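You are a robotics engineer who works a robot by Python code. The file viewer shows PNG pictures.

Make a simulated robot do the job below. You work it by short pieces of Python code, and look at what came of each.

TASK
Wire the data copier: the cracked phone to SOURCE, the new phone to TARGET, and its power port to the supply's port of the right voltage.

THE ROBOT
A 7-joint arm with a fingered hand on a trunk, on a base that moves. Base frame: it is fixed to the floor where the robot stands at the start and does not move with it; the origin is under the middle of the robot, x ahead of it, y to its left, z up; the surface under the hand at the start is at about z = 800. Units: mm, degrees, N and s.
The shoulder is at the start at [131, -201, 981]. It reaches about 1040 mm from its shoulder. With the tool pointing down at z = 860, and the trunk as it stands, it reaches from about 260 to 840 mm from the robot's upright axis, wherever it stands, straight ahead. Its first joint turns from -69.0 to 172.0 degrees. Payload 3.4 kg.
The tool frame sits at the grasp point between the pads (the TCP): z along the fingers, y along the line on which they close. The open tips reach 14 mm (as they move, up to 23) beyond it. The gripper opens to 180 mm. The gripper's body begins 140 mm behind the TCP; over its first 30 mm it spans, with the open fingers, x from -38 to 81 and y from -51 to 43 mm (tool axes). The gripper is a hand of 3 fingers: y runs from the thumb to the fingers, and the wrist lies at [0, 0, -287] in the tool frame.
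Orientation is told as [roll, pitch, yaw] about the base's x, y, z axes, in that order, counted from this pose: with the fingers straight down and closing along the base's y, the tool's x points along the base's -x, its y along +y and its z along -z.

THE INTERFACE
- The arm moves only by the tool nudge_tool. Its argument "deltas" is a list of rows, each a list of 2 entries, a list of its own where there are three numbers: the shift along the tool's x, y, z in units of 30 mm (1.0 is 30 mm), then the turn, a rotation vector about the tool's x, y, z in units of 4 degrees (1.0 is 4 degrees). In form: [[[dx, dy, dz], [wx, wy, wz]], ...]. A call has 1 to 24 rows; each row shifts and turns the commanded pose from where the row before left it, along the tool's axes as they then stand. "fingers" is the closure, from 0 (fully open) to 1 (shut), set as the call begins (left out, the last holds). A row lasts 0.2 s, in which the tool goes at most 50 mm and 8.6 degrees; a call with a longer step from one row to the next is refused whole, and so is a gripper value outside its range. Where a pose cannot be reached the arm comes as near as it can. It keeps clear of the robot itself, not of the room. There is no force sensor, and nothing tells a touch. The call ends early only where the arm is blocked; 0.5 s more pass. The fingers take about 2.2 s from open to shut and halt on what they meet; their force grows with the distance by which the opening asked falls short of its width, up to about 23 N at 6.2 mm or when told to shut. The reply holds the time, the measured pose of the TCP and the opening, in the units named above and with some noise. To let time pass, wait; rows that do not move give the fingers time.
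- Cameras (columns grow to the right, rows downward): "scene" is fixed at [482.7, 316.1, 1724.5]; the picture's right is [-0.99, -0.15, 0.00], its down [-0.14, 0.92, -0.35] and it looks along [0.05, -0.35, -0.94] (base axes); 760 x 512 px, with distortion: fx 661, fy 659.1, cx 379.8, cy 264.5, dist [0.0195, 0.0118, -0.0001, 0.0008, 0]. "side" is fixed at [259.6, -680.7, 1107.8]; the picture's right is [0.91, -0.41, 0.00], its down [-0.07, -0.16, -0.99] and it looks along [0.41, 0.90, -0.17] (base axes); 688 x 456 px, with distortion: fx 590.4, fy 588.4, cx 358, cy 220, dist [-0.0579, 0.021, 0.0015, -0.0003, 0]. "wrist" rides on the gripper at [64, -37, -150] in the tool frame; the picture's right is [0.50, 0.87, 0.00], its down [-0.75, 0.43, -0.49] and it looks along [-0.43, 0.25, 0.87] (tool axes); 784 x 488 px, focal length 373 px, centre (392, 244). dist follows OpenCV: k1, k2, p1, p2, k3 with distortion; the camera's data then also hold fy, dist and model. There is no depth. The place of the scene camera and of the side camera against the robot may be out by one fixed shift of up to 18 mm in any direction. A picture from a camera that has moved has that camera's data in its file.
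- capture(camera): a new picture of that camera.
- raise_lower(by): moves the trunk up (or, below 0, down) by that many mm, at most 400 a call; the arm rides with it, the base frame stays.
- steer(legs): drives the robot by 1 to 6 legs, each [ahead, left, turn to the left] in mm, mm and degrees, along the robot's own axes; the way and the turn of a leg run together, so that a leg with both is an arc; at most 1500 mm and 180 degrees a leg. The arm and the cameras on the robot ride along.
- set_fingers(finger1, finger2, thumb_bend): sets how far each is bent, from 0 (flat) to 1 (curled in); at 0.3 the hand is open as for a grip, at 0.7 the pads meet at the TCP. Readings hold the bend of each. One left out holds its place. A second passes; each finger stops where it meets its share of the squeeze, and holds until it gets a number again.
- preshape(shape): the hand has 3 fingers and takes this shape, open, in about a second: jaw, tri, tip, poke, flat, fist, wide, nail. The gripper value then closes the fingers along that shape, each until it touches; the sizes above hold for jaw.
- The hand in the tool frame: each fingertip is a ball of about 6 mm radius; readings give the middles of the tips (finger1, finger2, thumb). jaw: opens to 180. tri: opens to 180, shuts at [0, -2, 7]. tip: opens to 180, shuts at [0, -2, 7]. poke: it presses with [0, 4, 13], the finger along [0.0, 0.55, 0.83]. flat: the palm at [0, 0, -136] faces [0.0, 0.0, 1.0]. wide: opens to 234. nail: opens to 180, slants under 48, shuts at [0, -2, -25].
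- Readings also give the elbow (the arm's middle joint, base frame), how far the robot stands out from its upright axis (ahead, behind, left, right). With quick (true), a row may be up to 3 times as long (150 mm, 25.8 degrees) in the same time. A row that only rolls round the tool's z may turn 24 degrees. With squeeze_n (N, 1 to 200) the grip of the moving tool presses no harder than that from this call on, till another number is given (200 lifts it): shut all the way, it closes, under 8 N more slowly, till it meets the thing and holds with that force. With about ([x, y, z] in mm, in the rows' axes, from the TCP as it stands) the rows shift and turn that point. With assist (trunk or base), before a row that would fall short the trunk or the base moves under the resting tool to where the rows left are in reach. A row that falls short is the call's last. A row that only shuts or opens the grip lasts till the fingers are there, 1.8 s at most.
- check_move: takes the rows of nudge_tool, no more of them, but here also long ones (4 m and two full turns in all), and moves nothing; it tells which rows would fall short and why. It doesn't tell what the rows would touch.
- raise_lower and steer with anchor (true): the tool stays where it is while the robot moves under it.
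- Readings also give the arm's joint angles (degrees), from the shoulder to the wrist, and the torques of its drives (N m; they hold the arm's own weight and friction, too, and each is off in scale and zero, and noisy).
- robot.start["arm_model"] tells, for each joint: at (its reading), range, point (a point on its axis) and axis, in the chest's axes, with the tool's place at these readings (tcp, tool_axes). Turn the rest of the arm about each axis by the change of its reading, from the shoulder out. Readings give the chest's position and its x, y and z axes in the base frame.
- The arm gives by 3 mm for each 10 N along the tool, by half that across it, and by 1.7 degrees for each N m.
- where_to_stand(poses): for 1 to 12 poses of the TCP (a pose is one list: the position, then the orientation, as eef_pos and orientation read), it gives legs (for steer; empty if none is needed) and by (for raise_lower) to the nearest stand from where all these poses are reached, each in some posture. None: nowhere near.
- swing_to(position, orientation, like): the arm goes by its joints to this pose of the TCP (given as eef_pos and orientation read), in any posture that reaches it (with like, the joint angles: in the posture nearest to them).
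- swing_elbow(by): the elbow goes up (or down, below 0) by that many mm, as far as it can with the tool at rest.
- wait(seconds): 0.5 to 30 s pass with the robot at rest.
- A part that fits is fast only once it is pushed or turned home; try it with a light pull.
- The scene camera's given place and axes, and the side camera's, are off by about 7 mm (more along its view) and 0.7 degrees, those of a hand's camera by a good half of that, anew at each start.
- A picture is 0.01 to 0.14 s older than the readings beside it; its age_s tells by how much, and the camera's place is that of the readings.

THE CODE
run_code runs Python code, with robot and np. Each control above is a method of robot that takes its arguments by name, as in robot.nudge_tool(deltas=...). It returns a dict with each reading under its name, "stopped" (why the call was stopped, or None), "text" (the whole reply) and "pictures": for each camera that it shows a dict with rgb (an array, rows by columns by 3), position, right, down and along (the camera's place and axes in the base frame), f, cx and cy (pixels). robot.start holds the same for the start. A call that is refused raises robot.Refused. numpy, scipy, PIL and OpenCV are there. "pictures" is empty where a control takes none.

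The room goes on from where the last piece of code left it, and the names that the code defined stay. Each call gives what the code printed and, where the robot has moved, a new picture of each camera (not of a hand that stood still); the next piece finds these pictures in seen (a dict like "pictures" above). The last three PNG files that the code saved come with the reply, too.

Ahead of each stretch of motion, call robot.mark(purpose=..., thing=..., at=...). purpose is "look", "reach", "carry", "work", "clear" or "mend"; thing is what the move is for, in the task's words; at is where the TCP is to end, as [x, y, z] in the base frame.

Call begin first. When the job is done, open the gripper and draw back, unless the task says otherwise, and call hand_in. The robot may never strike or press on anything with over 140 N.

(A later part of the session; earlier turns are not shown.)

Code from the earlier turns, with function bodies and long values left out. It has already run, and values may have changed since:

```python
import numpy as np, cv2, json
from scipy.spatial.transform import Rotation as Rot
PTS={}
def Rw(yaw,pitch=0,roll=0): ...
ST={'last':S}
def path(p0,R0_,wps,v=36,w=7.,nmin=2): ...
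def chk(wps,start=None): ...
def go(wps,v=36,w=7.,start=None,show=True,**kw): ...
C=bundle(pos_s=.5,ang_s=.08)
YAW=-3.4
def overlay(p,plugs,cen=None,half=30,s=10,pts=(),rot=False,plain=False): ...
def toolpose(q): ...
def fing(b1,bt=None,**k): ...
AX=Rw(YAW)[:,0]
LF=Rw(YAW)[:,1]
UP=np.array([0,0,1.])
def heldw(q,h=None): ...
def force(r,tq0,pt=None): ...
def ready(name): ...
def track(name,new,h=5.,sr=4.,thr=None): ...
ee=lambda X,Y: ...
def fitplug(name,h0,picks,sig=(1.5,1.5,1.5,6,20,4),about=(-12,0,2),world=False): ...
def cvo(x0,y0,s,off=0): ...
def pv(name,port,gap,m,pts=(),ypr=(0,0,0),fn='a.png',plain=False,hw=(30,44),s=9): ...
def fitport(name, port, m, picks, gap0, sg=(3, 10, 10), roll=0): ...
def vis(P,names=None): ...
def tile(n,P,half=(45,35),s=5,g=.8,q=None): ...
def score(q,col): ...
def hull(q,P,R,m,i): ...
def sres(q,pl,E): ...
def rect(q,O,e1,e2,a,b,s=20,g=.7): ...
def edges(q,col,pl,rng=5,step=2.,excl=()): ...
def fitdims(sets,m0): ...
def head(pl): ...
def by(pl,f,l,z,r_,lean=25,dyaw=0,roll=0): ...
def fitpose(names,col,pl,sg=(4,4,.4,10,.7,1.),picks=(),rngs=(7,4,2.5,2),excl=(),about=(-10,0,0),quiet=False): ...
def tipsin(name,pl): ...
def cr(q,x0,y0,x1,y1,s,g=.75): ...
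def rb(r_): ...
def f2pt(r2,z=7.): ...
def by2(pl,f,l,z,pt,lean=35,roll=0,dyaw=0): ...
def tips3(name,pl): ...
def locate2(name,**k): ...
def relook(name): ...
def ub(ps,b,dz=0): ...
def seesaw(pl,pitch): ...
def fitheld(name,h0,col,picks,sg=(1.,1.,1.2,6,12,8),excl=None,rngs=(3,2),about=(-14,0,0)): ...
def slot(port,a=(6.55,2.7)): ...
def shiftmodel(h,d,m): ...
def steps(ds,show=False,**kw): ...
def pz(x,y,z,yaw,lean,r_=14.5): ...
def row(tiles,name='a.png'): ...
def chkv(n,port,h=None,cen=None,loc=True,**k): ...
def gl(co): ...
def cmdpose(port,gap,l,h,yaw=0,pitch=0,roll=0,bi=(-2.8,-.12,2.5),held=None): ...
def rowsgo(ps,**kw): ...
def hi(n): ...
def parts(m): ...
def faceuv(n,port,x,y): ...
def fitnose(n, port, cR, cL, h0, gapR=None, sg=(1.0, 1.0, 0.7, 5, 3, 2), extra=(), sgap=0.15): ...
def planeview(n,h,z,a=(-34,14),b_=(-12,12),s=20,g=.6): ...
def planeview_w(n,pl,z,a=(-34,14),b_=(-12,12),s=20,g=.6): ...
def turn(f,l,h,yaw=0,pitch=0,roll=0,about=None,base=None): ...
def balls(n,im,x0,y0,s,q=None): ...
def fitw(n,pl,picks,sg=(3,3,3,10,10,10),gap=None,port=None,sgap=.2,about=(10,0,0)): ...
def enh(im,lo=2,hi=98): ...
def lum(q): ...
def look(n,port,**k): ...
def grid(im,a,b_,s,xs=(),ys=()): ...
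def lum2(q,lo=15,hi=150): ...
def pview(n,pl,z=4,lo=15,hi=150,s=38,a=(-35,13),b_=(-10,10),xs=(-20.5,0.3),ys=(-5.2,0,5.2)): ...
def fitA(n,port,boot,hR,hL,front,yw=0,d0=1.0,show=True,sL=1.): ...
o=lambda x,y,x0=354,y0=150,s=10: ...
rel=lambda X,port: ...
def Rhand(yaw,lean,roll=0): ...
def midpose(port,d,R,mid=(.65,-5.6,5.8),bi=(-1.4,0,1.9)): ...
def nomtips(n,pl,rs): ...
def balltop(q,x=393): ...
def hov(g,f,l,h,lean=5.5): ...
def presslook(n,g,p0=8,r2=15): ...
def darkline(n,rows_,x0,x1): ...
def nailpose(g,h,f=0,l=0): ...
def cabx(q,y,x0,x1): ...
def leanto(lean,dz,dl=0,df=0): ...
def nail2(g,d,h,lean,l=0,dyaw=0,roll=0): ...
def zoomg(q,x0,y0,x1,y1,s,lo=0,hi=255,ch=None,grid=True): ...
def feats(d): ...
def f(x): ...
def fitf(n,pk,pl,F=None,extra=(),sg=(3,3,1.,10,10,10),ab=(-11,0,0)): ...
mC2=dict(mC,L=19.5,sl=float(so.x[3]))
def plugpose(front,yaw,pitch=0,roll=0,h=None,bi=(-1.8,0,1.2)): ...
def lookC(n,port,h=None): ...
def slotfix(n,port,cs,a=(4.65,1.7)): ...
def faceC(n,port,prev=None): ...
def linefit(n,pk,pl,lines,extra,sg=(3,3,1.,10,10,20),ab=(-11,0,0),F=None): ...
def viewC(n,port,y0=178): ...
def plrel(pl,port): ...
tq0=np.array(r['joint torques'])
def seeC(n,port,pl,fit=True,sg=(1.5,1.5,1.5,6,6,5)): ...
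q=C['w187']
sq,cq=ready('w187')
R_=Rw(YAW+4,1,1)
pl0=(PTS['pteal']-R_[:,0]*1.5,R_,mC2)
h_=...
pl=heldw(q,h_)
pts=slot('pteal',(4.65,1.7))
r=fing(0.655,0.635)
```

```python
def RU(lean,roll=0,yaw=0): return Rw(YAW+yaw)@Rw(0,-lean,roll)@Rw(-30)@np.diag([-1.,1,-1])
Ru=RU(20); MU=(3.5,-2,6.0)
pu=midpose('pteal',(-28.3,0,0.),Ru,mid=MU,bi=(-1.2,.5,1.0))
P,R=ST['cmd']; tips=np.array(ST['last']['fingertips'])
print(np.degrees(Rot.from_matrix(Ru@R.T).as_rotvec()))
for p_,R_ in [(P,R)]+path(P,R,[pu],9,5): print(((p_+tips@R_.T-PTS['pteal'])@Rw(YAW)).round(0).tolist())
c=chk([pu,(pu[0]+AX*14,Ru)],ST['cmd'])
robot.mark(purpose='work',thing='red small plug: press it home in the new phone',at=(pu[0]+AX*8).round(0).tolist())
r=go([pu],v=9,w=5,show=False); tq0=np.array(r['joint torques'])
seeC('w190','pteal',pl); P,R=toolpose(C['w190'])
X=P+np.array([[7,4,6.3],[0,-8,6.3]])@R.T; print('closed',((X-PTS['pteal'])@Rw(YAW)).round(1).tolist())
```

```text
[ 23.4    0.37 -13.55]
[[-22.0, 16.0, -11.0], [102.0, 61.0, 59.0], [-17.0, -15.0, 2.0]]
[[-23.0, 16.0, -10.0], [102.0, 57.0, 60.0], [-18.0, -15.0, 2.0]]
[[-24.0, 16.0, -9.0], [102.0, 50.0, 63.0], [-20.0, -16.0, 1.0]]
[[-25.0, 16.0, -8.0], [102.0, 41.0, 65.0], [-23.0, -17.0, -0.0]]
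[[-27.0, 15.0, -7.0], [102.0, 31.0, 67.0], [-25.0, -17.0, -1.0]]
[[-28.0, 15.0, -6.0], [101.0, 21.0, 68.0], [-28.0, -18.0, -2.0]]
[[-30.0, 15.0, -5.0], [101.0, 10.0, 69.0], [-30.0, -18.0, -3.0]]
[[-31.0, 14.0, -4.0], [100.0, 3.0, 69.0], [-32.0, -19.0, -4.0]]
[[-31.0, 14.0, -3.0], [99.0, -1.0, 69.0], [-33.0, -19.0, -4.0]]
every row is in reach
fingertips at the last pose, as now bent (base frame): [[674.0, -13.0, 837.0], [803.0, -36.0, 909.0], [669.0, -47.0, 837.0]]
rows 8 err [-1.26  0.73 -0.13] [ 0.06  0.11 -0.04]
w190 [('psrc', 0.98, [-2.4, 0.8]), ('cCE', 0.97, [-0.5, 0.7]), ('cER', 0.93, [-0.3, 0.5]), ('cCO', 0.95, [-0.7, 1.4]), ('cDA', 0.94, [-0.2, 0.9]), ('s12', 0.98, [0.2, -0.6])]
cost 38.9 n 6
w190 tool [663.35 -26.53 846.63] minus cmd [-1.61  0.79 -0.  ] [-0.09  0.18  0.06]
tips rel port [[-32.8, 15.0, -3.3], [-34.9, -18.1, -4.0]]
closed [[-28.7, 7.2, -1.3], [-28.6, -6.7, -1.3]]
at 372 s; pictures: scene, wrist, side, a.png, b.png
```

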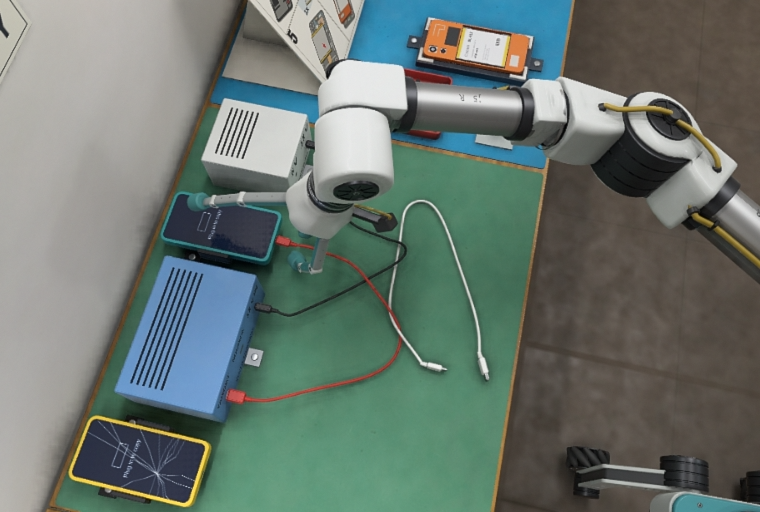

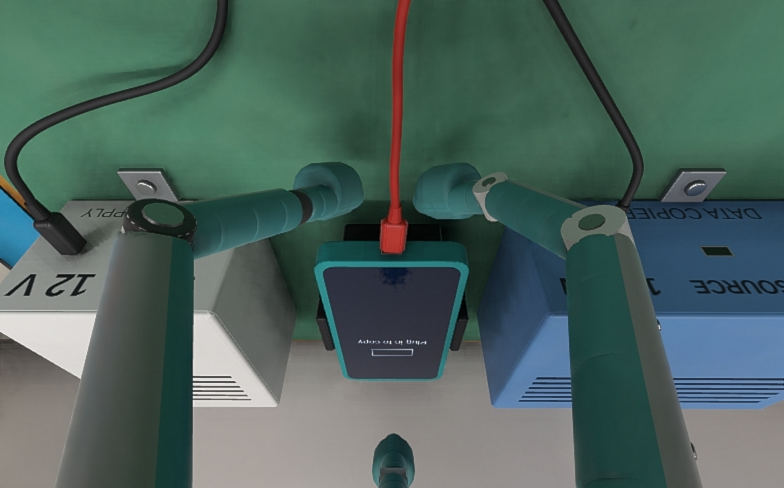

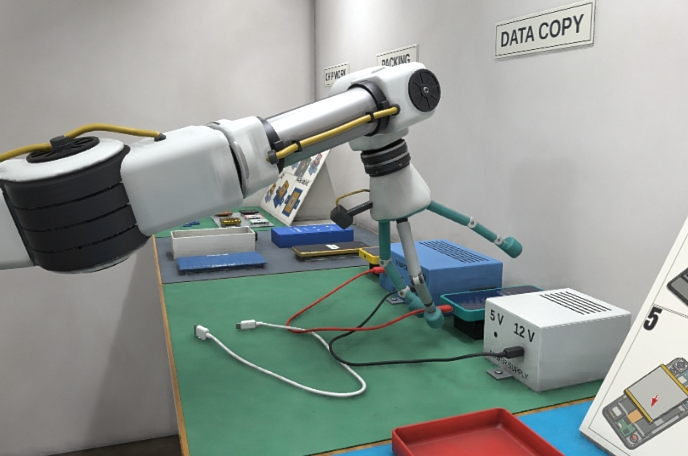

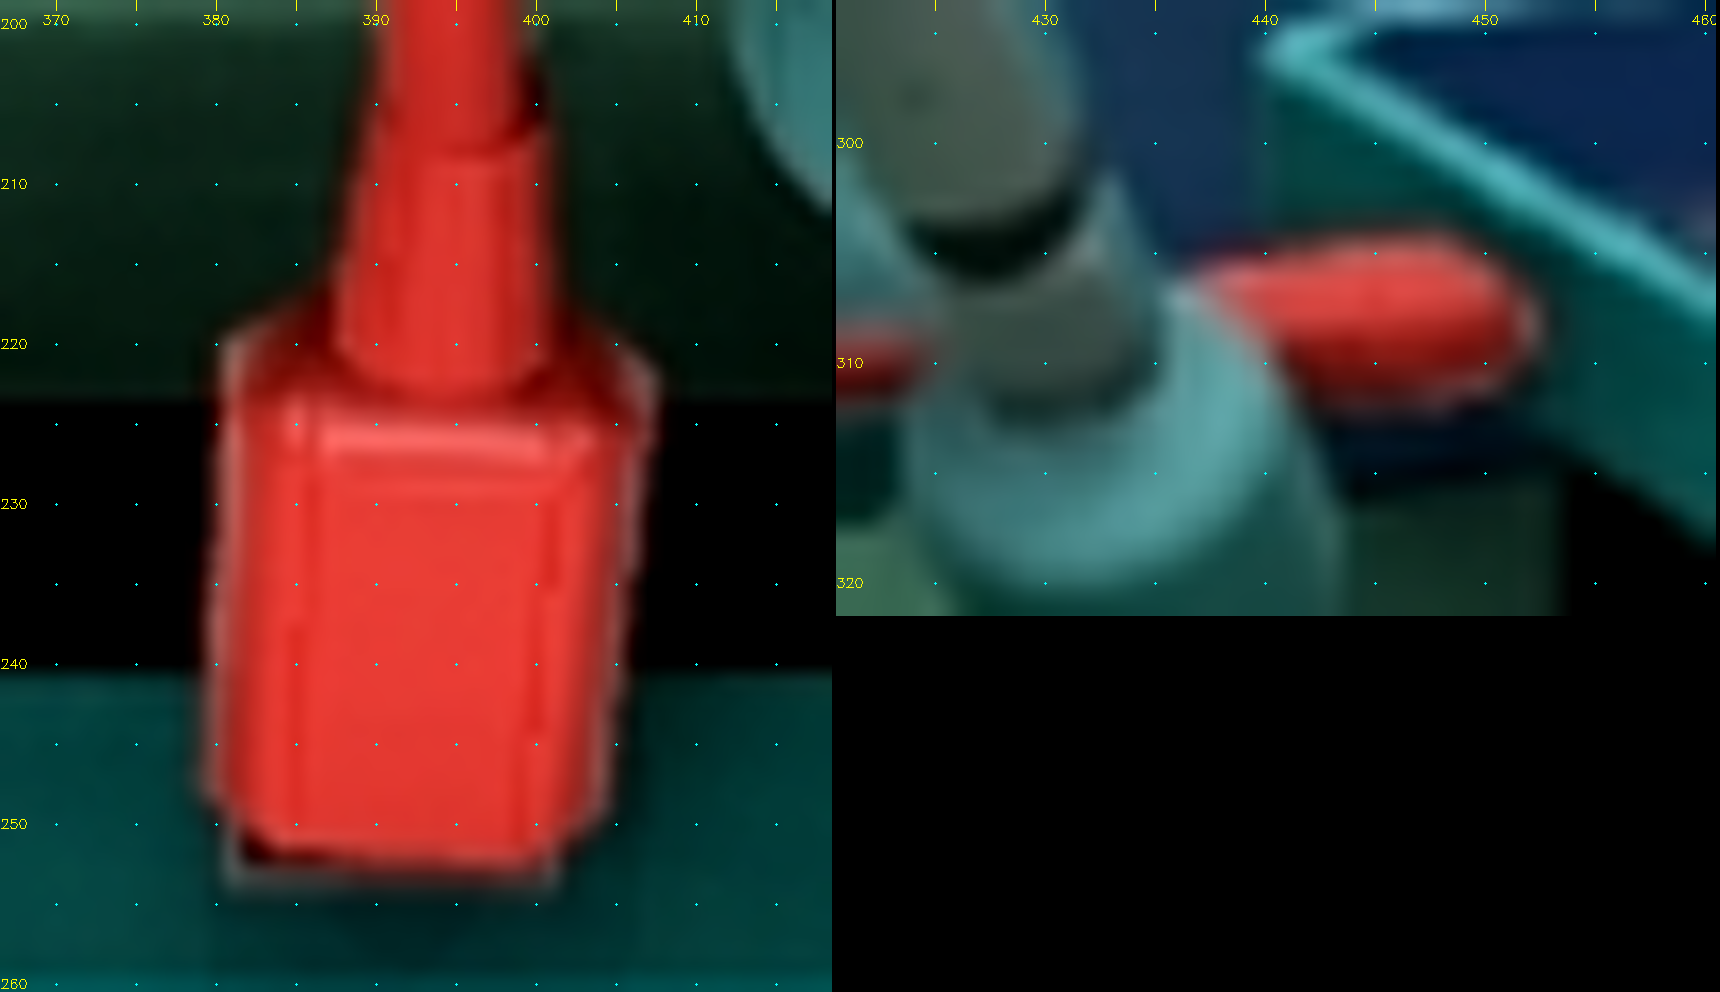

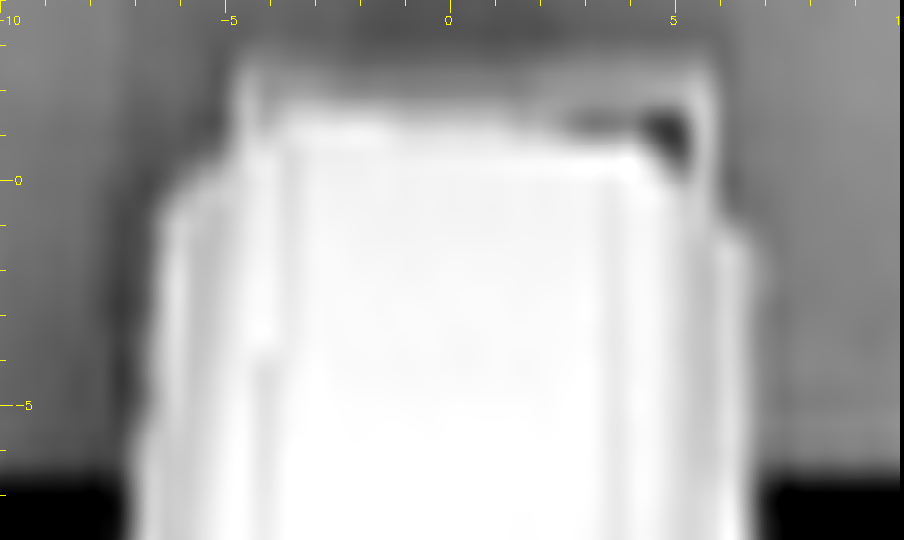

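```python
r=fing(0.70,0.70); print('F',force(r,tq0))
r=steps([(2.5,.2,.8),(5.5,.2,1.),(8.5,.2,1.)]); print('F',force(r,tq0),r['fingertips'])
seeC('w191','pteal',pl)
row([rect(lum(C[n]),PTS['pteal'],-LF,UP,(-10,10),(-8,4),s=45,g=.7) for n in ('w190','w191')],'b.png')
```

```text
bend [0.69, 0.0, 0.7] tips [[6.4, 5.1, 7.0], [0.0, -5.7, 8.3]] centres 12.62 tq [26.66, -1.97, 8.78, -0.53, 0.26, -1.18, -0.07] None
F [3.34 0.09 0.42]
F [13.37  0.1   1.53] [[8.1, 2.8, 9.5], [-120.0, 68.9, -16.4], [0.4, -8.8, 7.5]]
w191 [('psrc', 0.98, [-2.7, -0.5]), ('c12', 0.98, [-0.8, -0.6]), ('cCE', 0.97, [-0.8, -0.5]), ('cER', 0.93, [-0.8, -0.7]), ('cCO', 0.93, [-1.1, 0.1]), ('cDA', 0.93, [-0.6, -0.5]), ('s12', 0.98, [-0.3, -0.6])]
cost 38.3 n 7
w191 tool [666.81 -26.7  847.35] minus cmd [-6.65  0.93 -0.28] [ 0.19  0.62 -0.15]
tips rel port [[-25.7, 6.8, -4.1], [-25.5, -7.1, -1.9]]
at 374 s; pictures: scene, wrist, side, a.png, b.png
```

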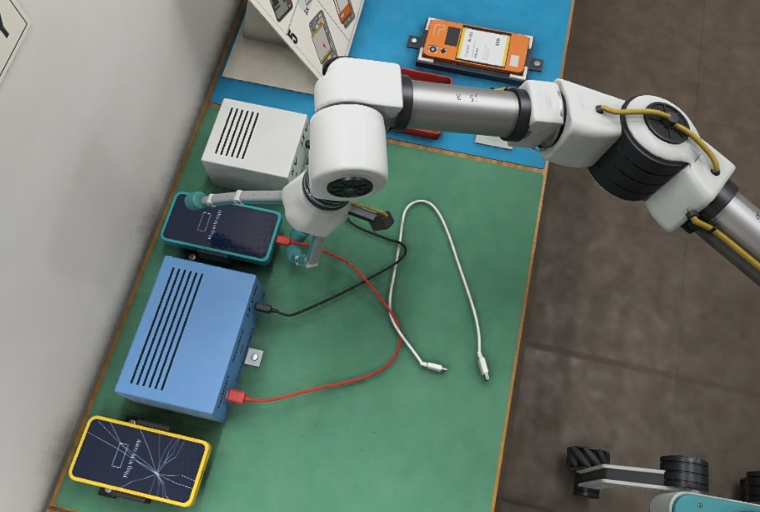

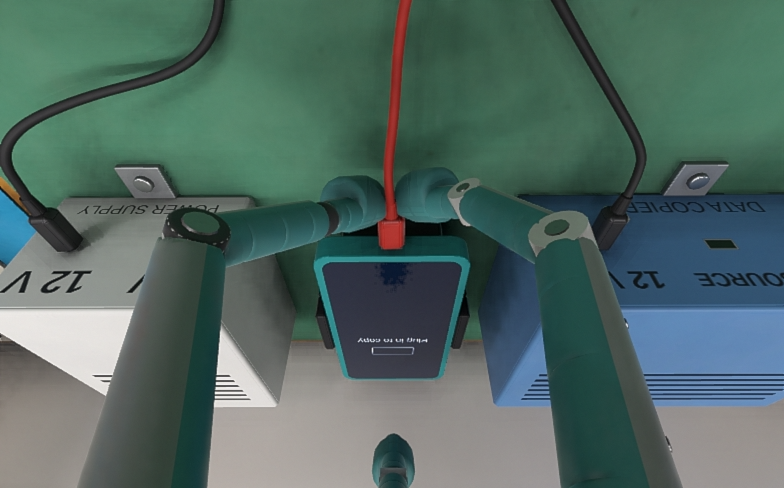

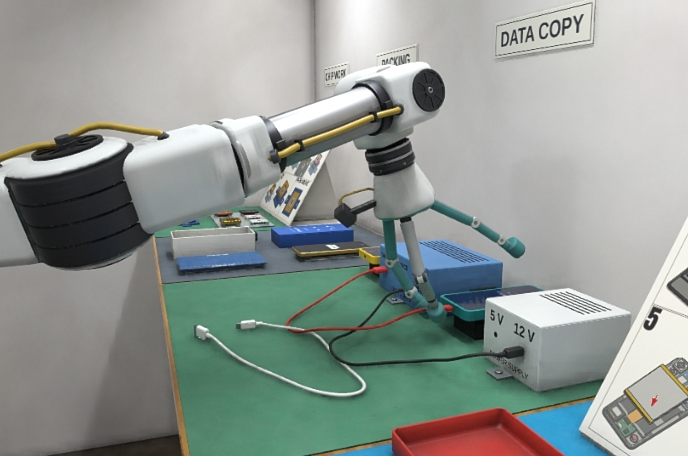

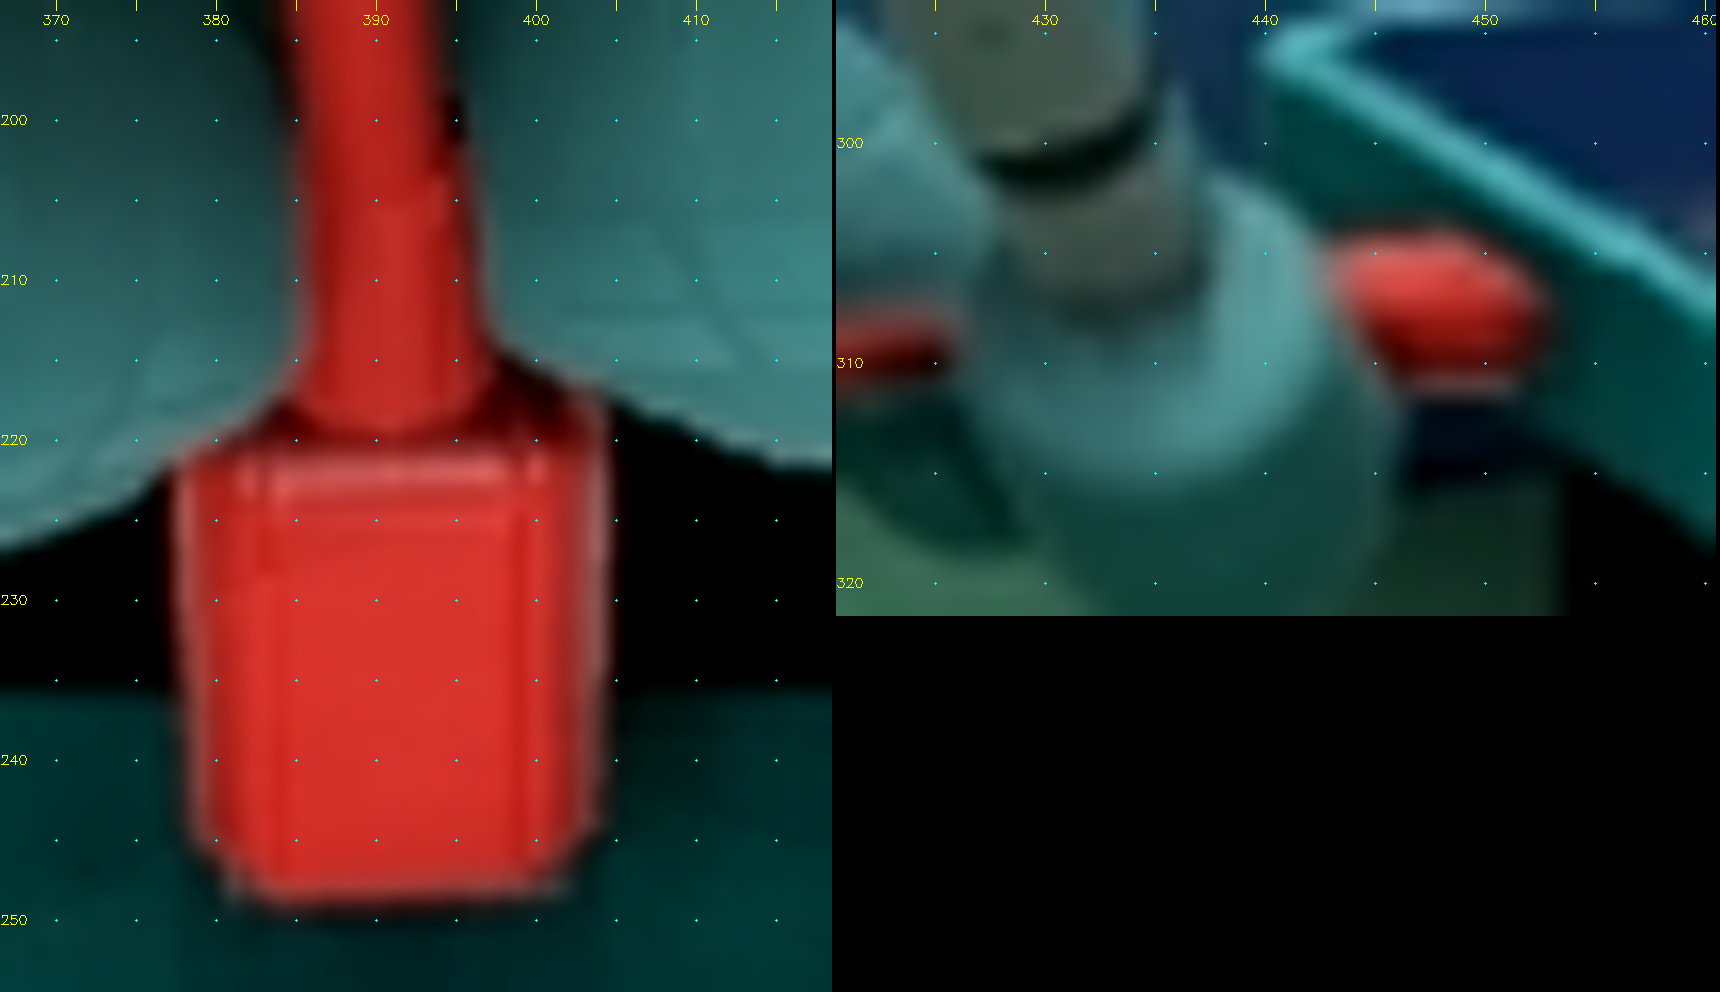

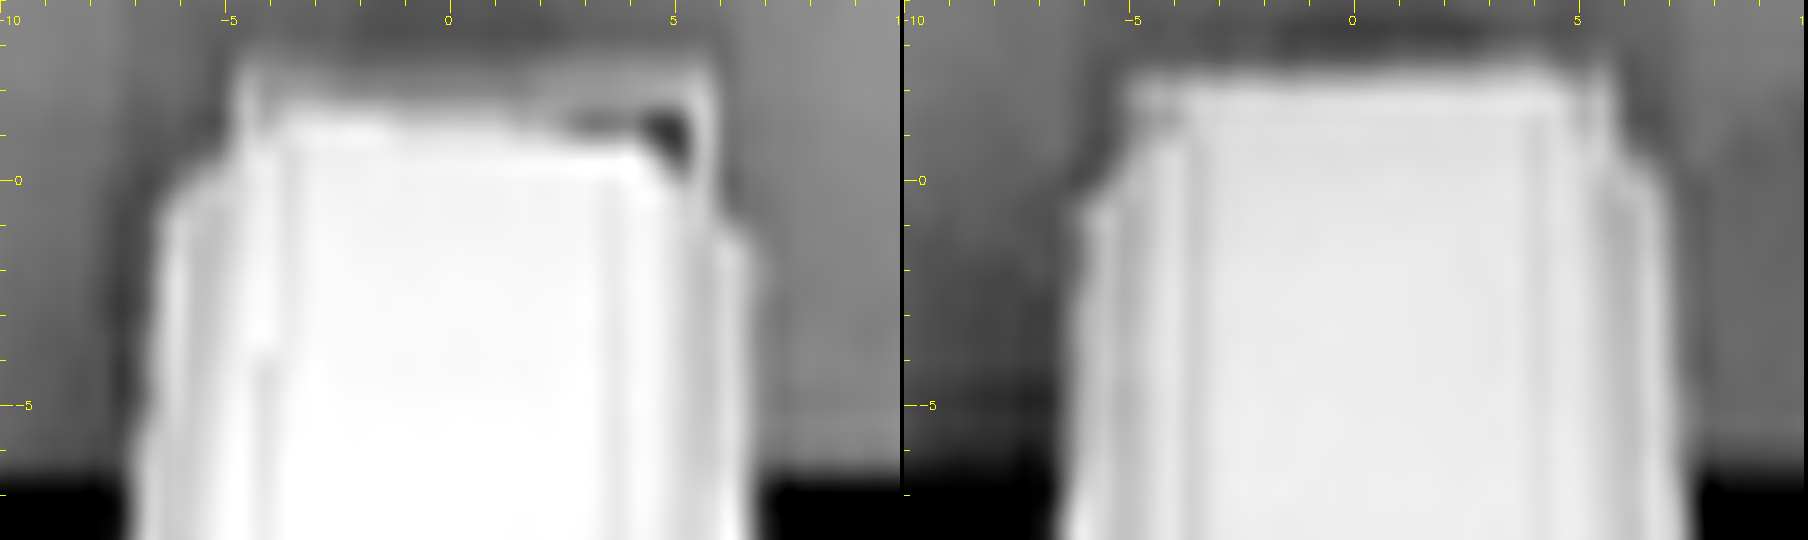

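```python
r=steps([(1.5,0,-.3),(3.3,0,-.5)]); print('F',force(r,tq0),r['fingertips'])
seeC('w192','pteal',pl)
row([rect(lum(C[n]),PTS['pteal'],-LF,UP,(-10,10),(-8,8),s=45,g=.7) for n in ('w191','w192')],'b.png')
row([zoomg(ready(n)[0],440,298,458,318,24,20,220) for n in ('w187','w190','w191','w192')],'c.png')
```

```text
F [13.04  3.47  1.25] [[11.9, 4.1, 8.2], [-120.0, 68.9, -16.4], [-0.2, -8.4, 8.1]]
w192 [('psrc', 0.98, [-2.7, 0.0]), ('c12', 0.98, [-0.7, -0.1]), ('cCE', 0.98, [-0.8, 0.0]), ('cER', 0.91, [-0.7, -0.1]), ('cCO', 0.94, [-1.0, 0.6]), ('s12', 0.98, [0.5, -0.3]), ('s5V', 0.91, [0.4, -0.1])]
cost 35.3 n 7
w192 tool [670.44 -29.8  846.87] minus cmd [-6.31 -1.98 -0.26] [ 0.11  0.64 -0.02]
tips rel port [[-24.8, 6.9, -4.2], [-20.8, -10.0, -2.7]]
at 375 s; pictures: scene, wrist, side, a.png, b.png, c.png
```

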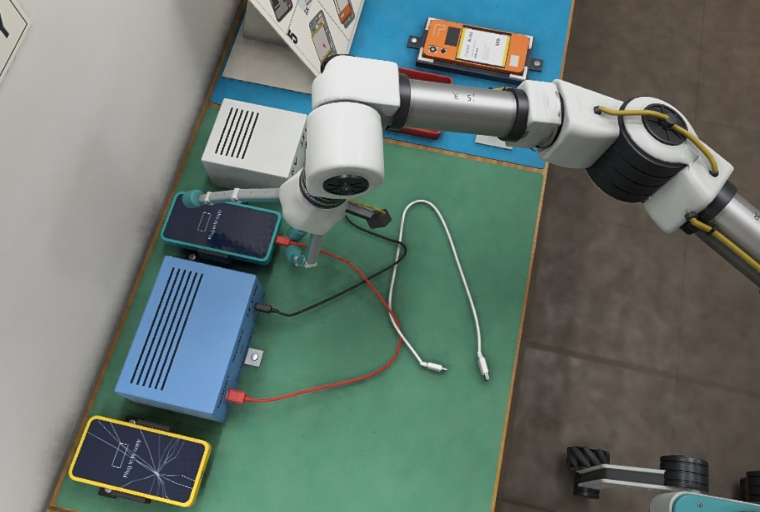

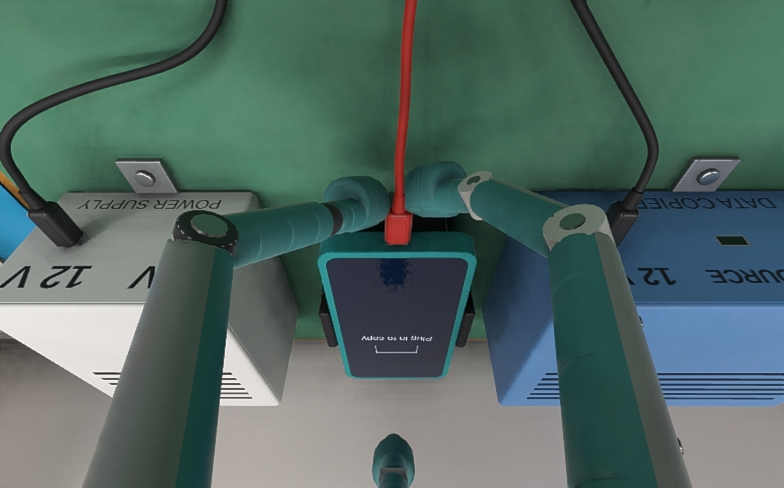

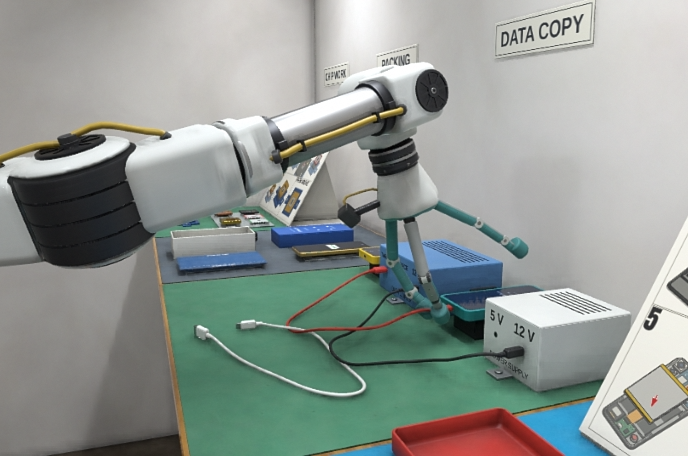

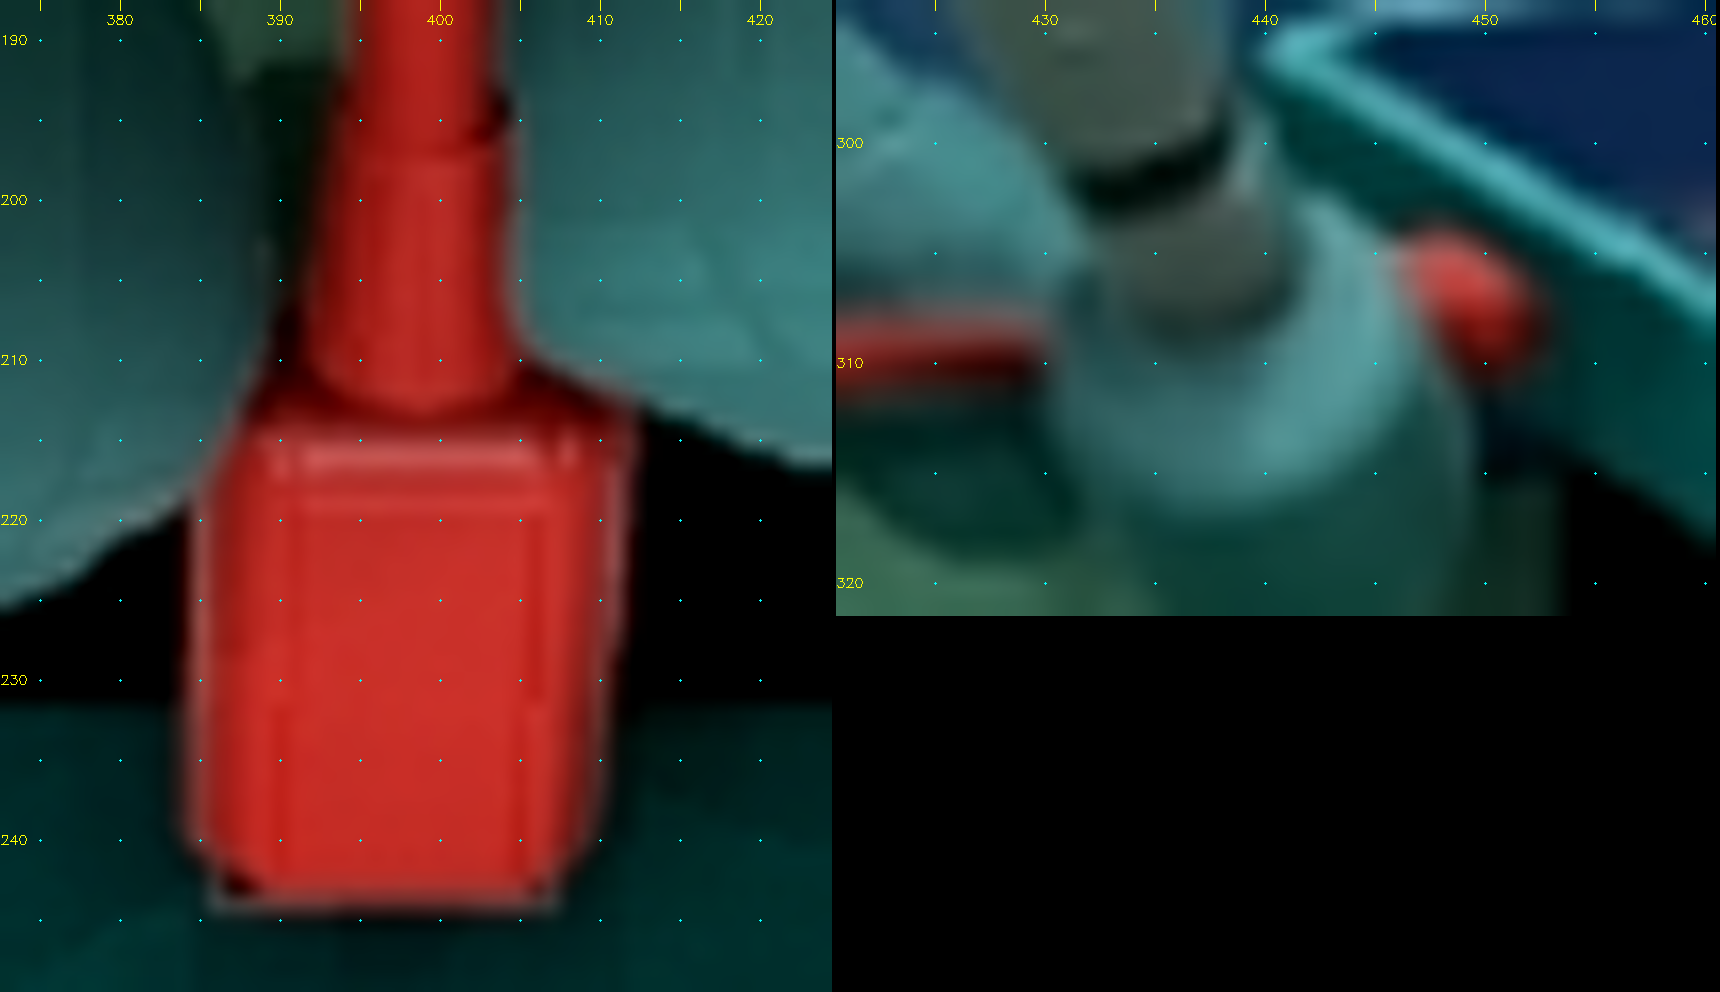

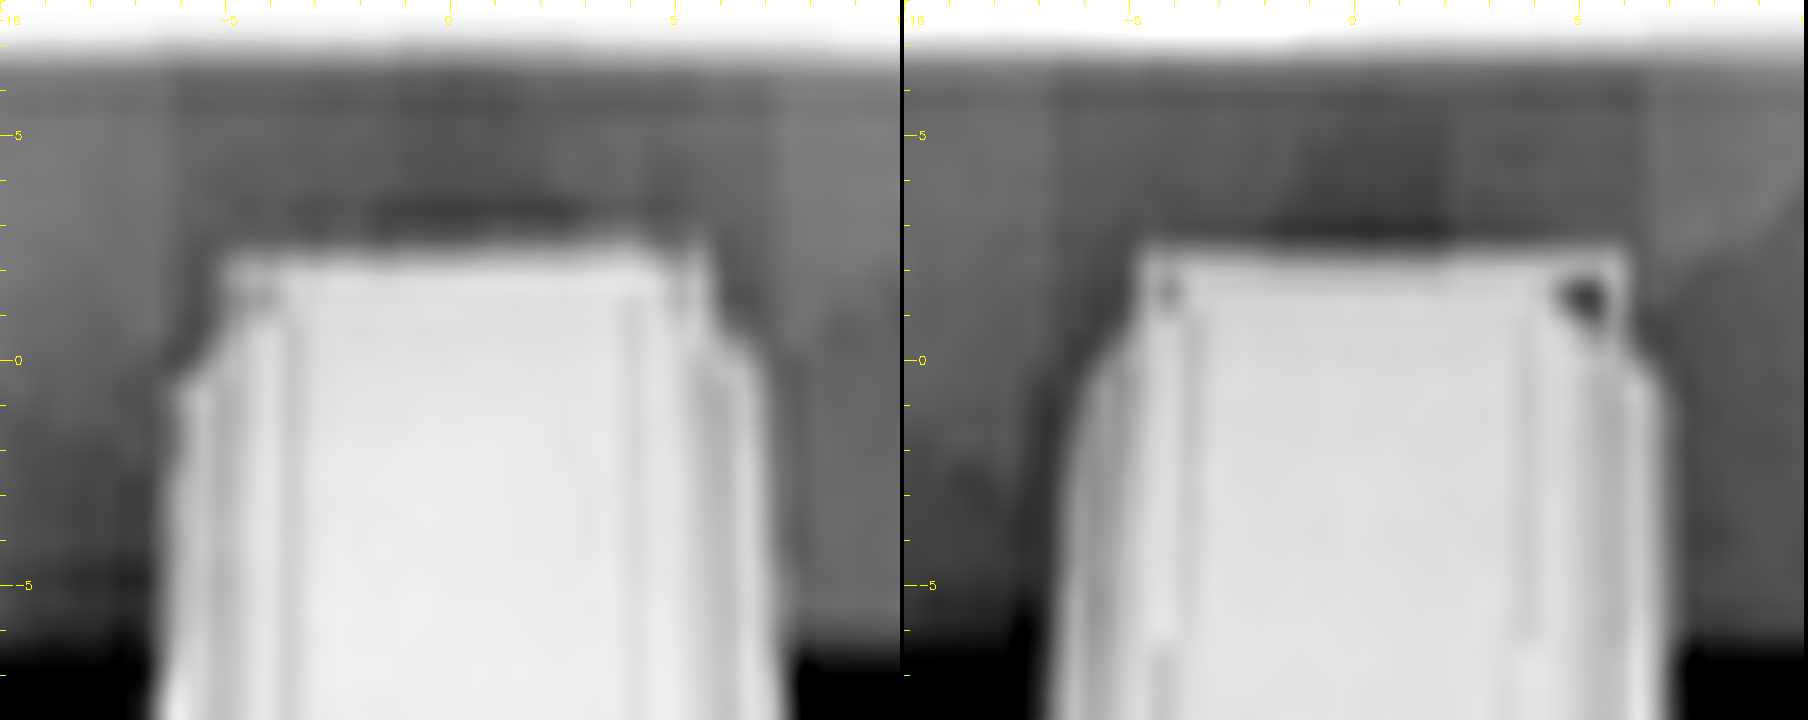

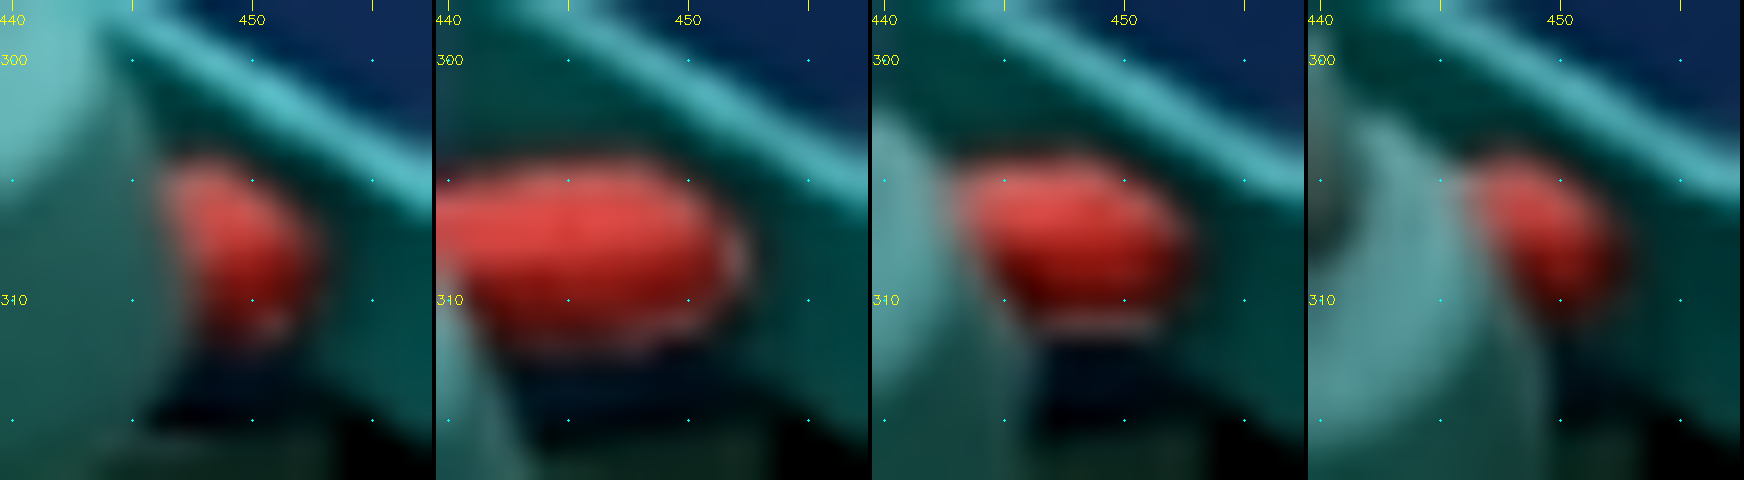

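```python
robot.mark(purpose='clear',thing='red small plug in the new phone',at=(ST['cmd'][0]-AX*5).round(0).tolist())
r=steps([(-2,0,0),(-4.2,0,0)]); print('F',force(r,tq0))
r=fing(0.64,0.64); print('F',force(r,tq0))
seeC('w193','pteal',pl)
row([rect(lum(C[n]),PTS['pteal'],-LF,UP,(-10,10),(-8,8),s=45,g=.7) for n in ('w190','w193')],'b.png')
row([zoomg(ready(n)[0],440,298,458,318,24,20,220) for n in ('w190','w191','w193')]+[rect(lum(C['w114']),PTS['ptgt'],-LF,UP,(-12,12),(-8,8),s=25,g=.7)],'c.png')
```

```text
F [5.85 0.65 1.07]
bend [0.64, 0.0, 0.64] tips [[17.9, 10.2, 7.8], [0.1, -20.4, 7.5]] centres 35.4 tq [25.96, -1.13, 8.25, 0.28, 0.57, -0.18, -0.06] None
F [-0.31 -0.11  0.14]
w193 [('psrc', 0.98, [-3.2, 0.3]), ('cCE', 0.97, [-1.2, 0.3]), ('cER', 0.95, [-1.2, 0.2]), ('cCO', 0.94, [-1.6, 0.9]), ('cDA', 0.94, [-1.2, 0.4]), ('s12', 0.98, [0.7, 0.4])]
cost 38.7 n 6
w193 tool [671.61 -26.33 849.4 ] minus cmd [-0.95  1.24  2.27] [ 0.15  0.14 -0.03]
tips rel port [[-25.9, 18.8, -2.0], [-25.9, -16.6, -1.8]]
at 378 s; pictures: scene, wrist, side, a.png, b.png, c.png
```

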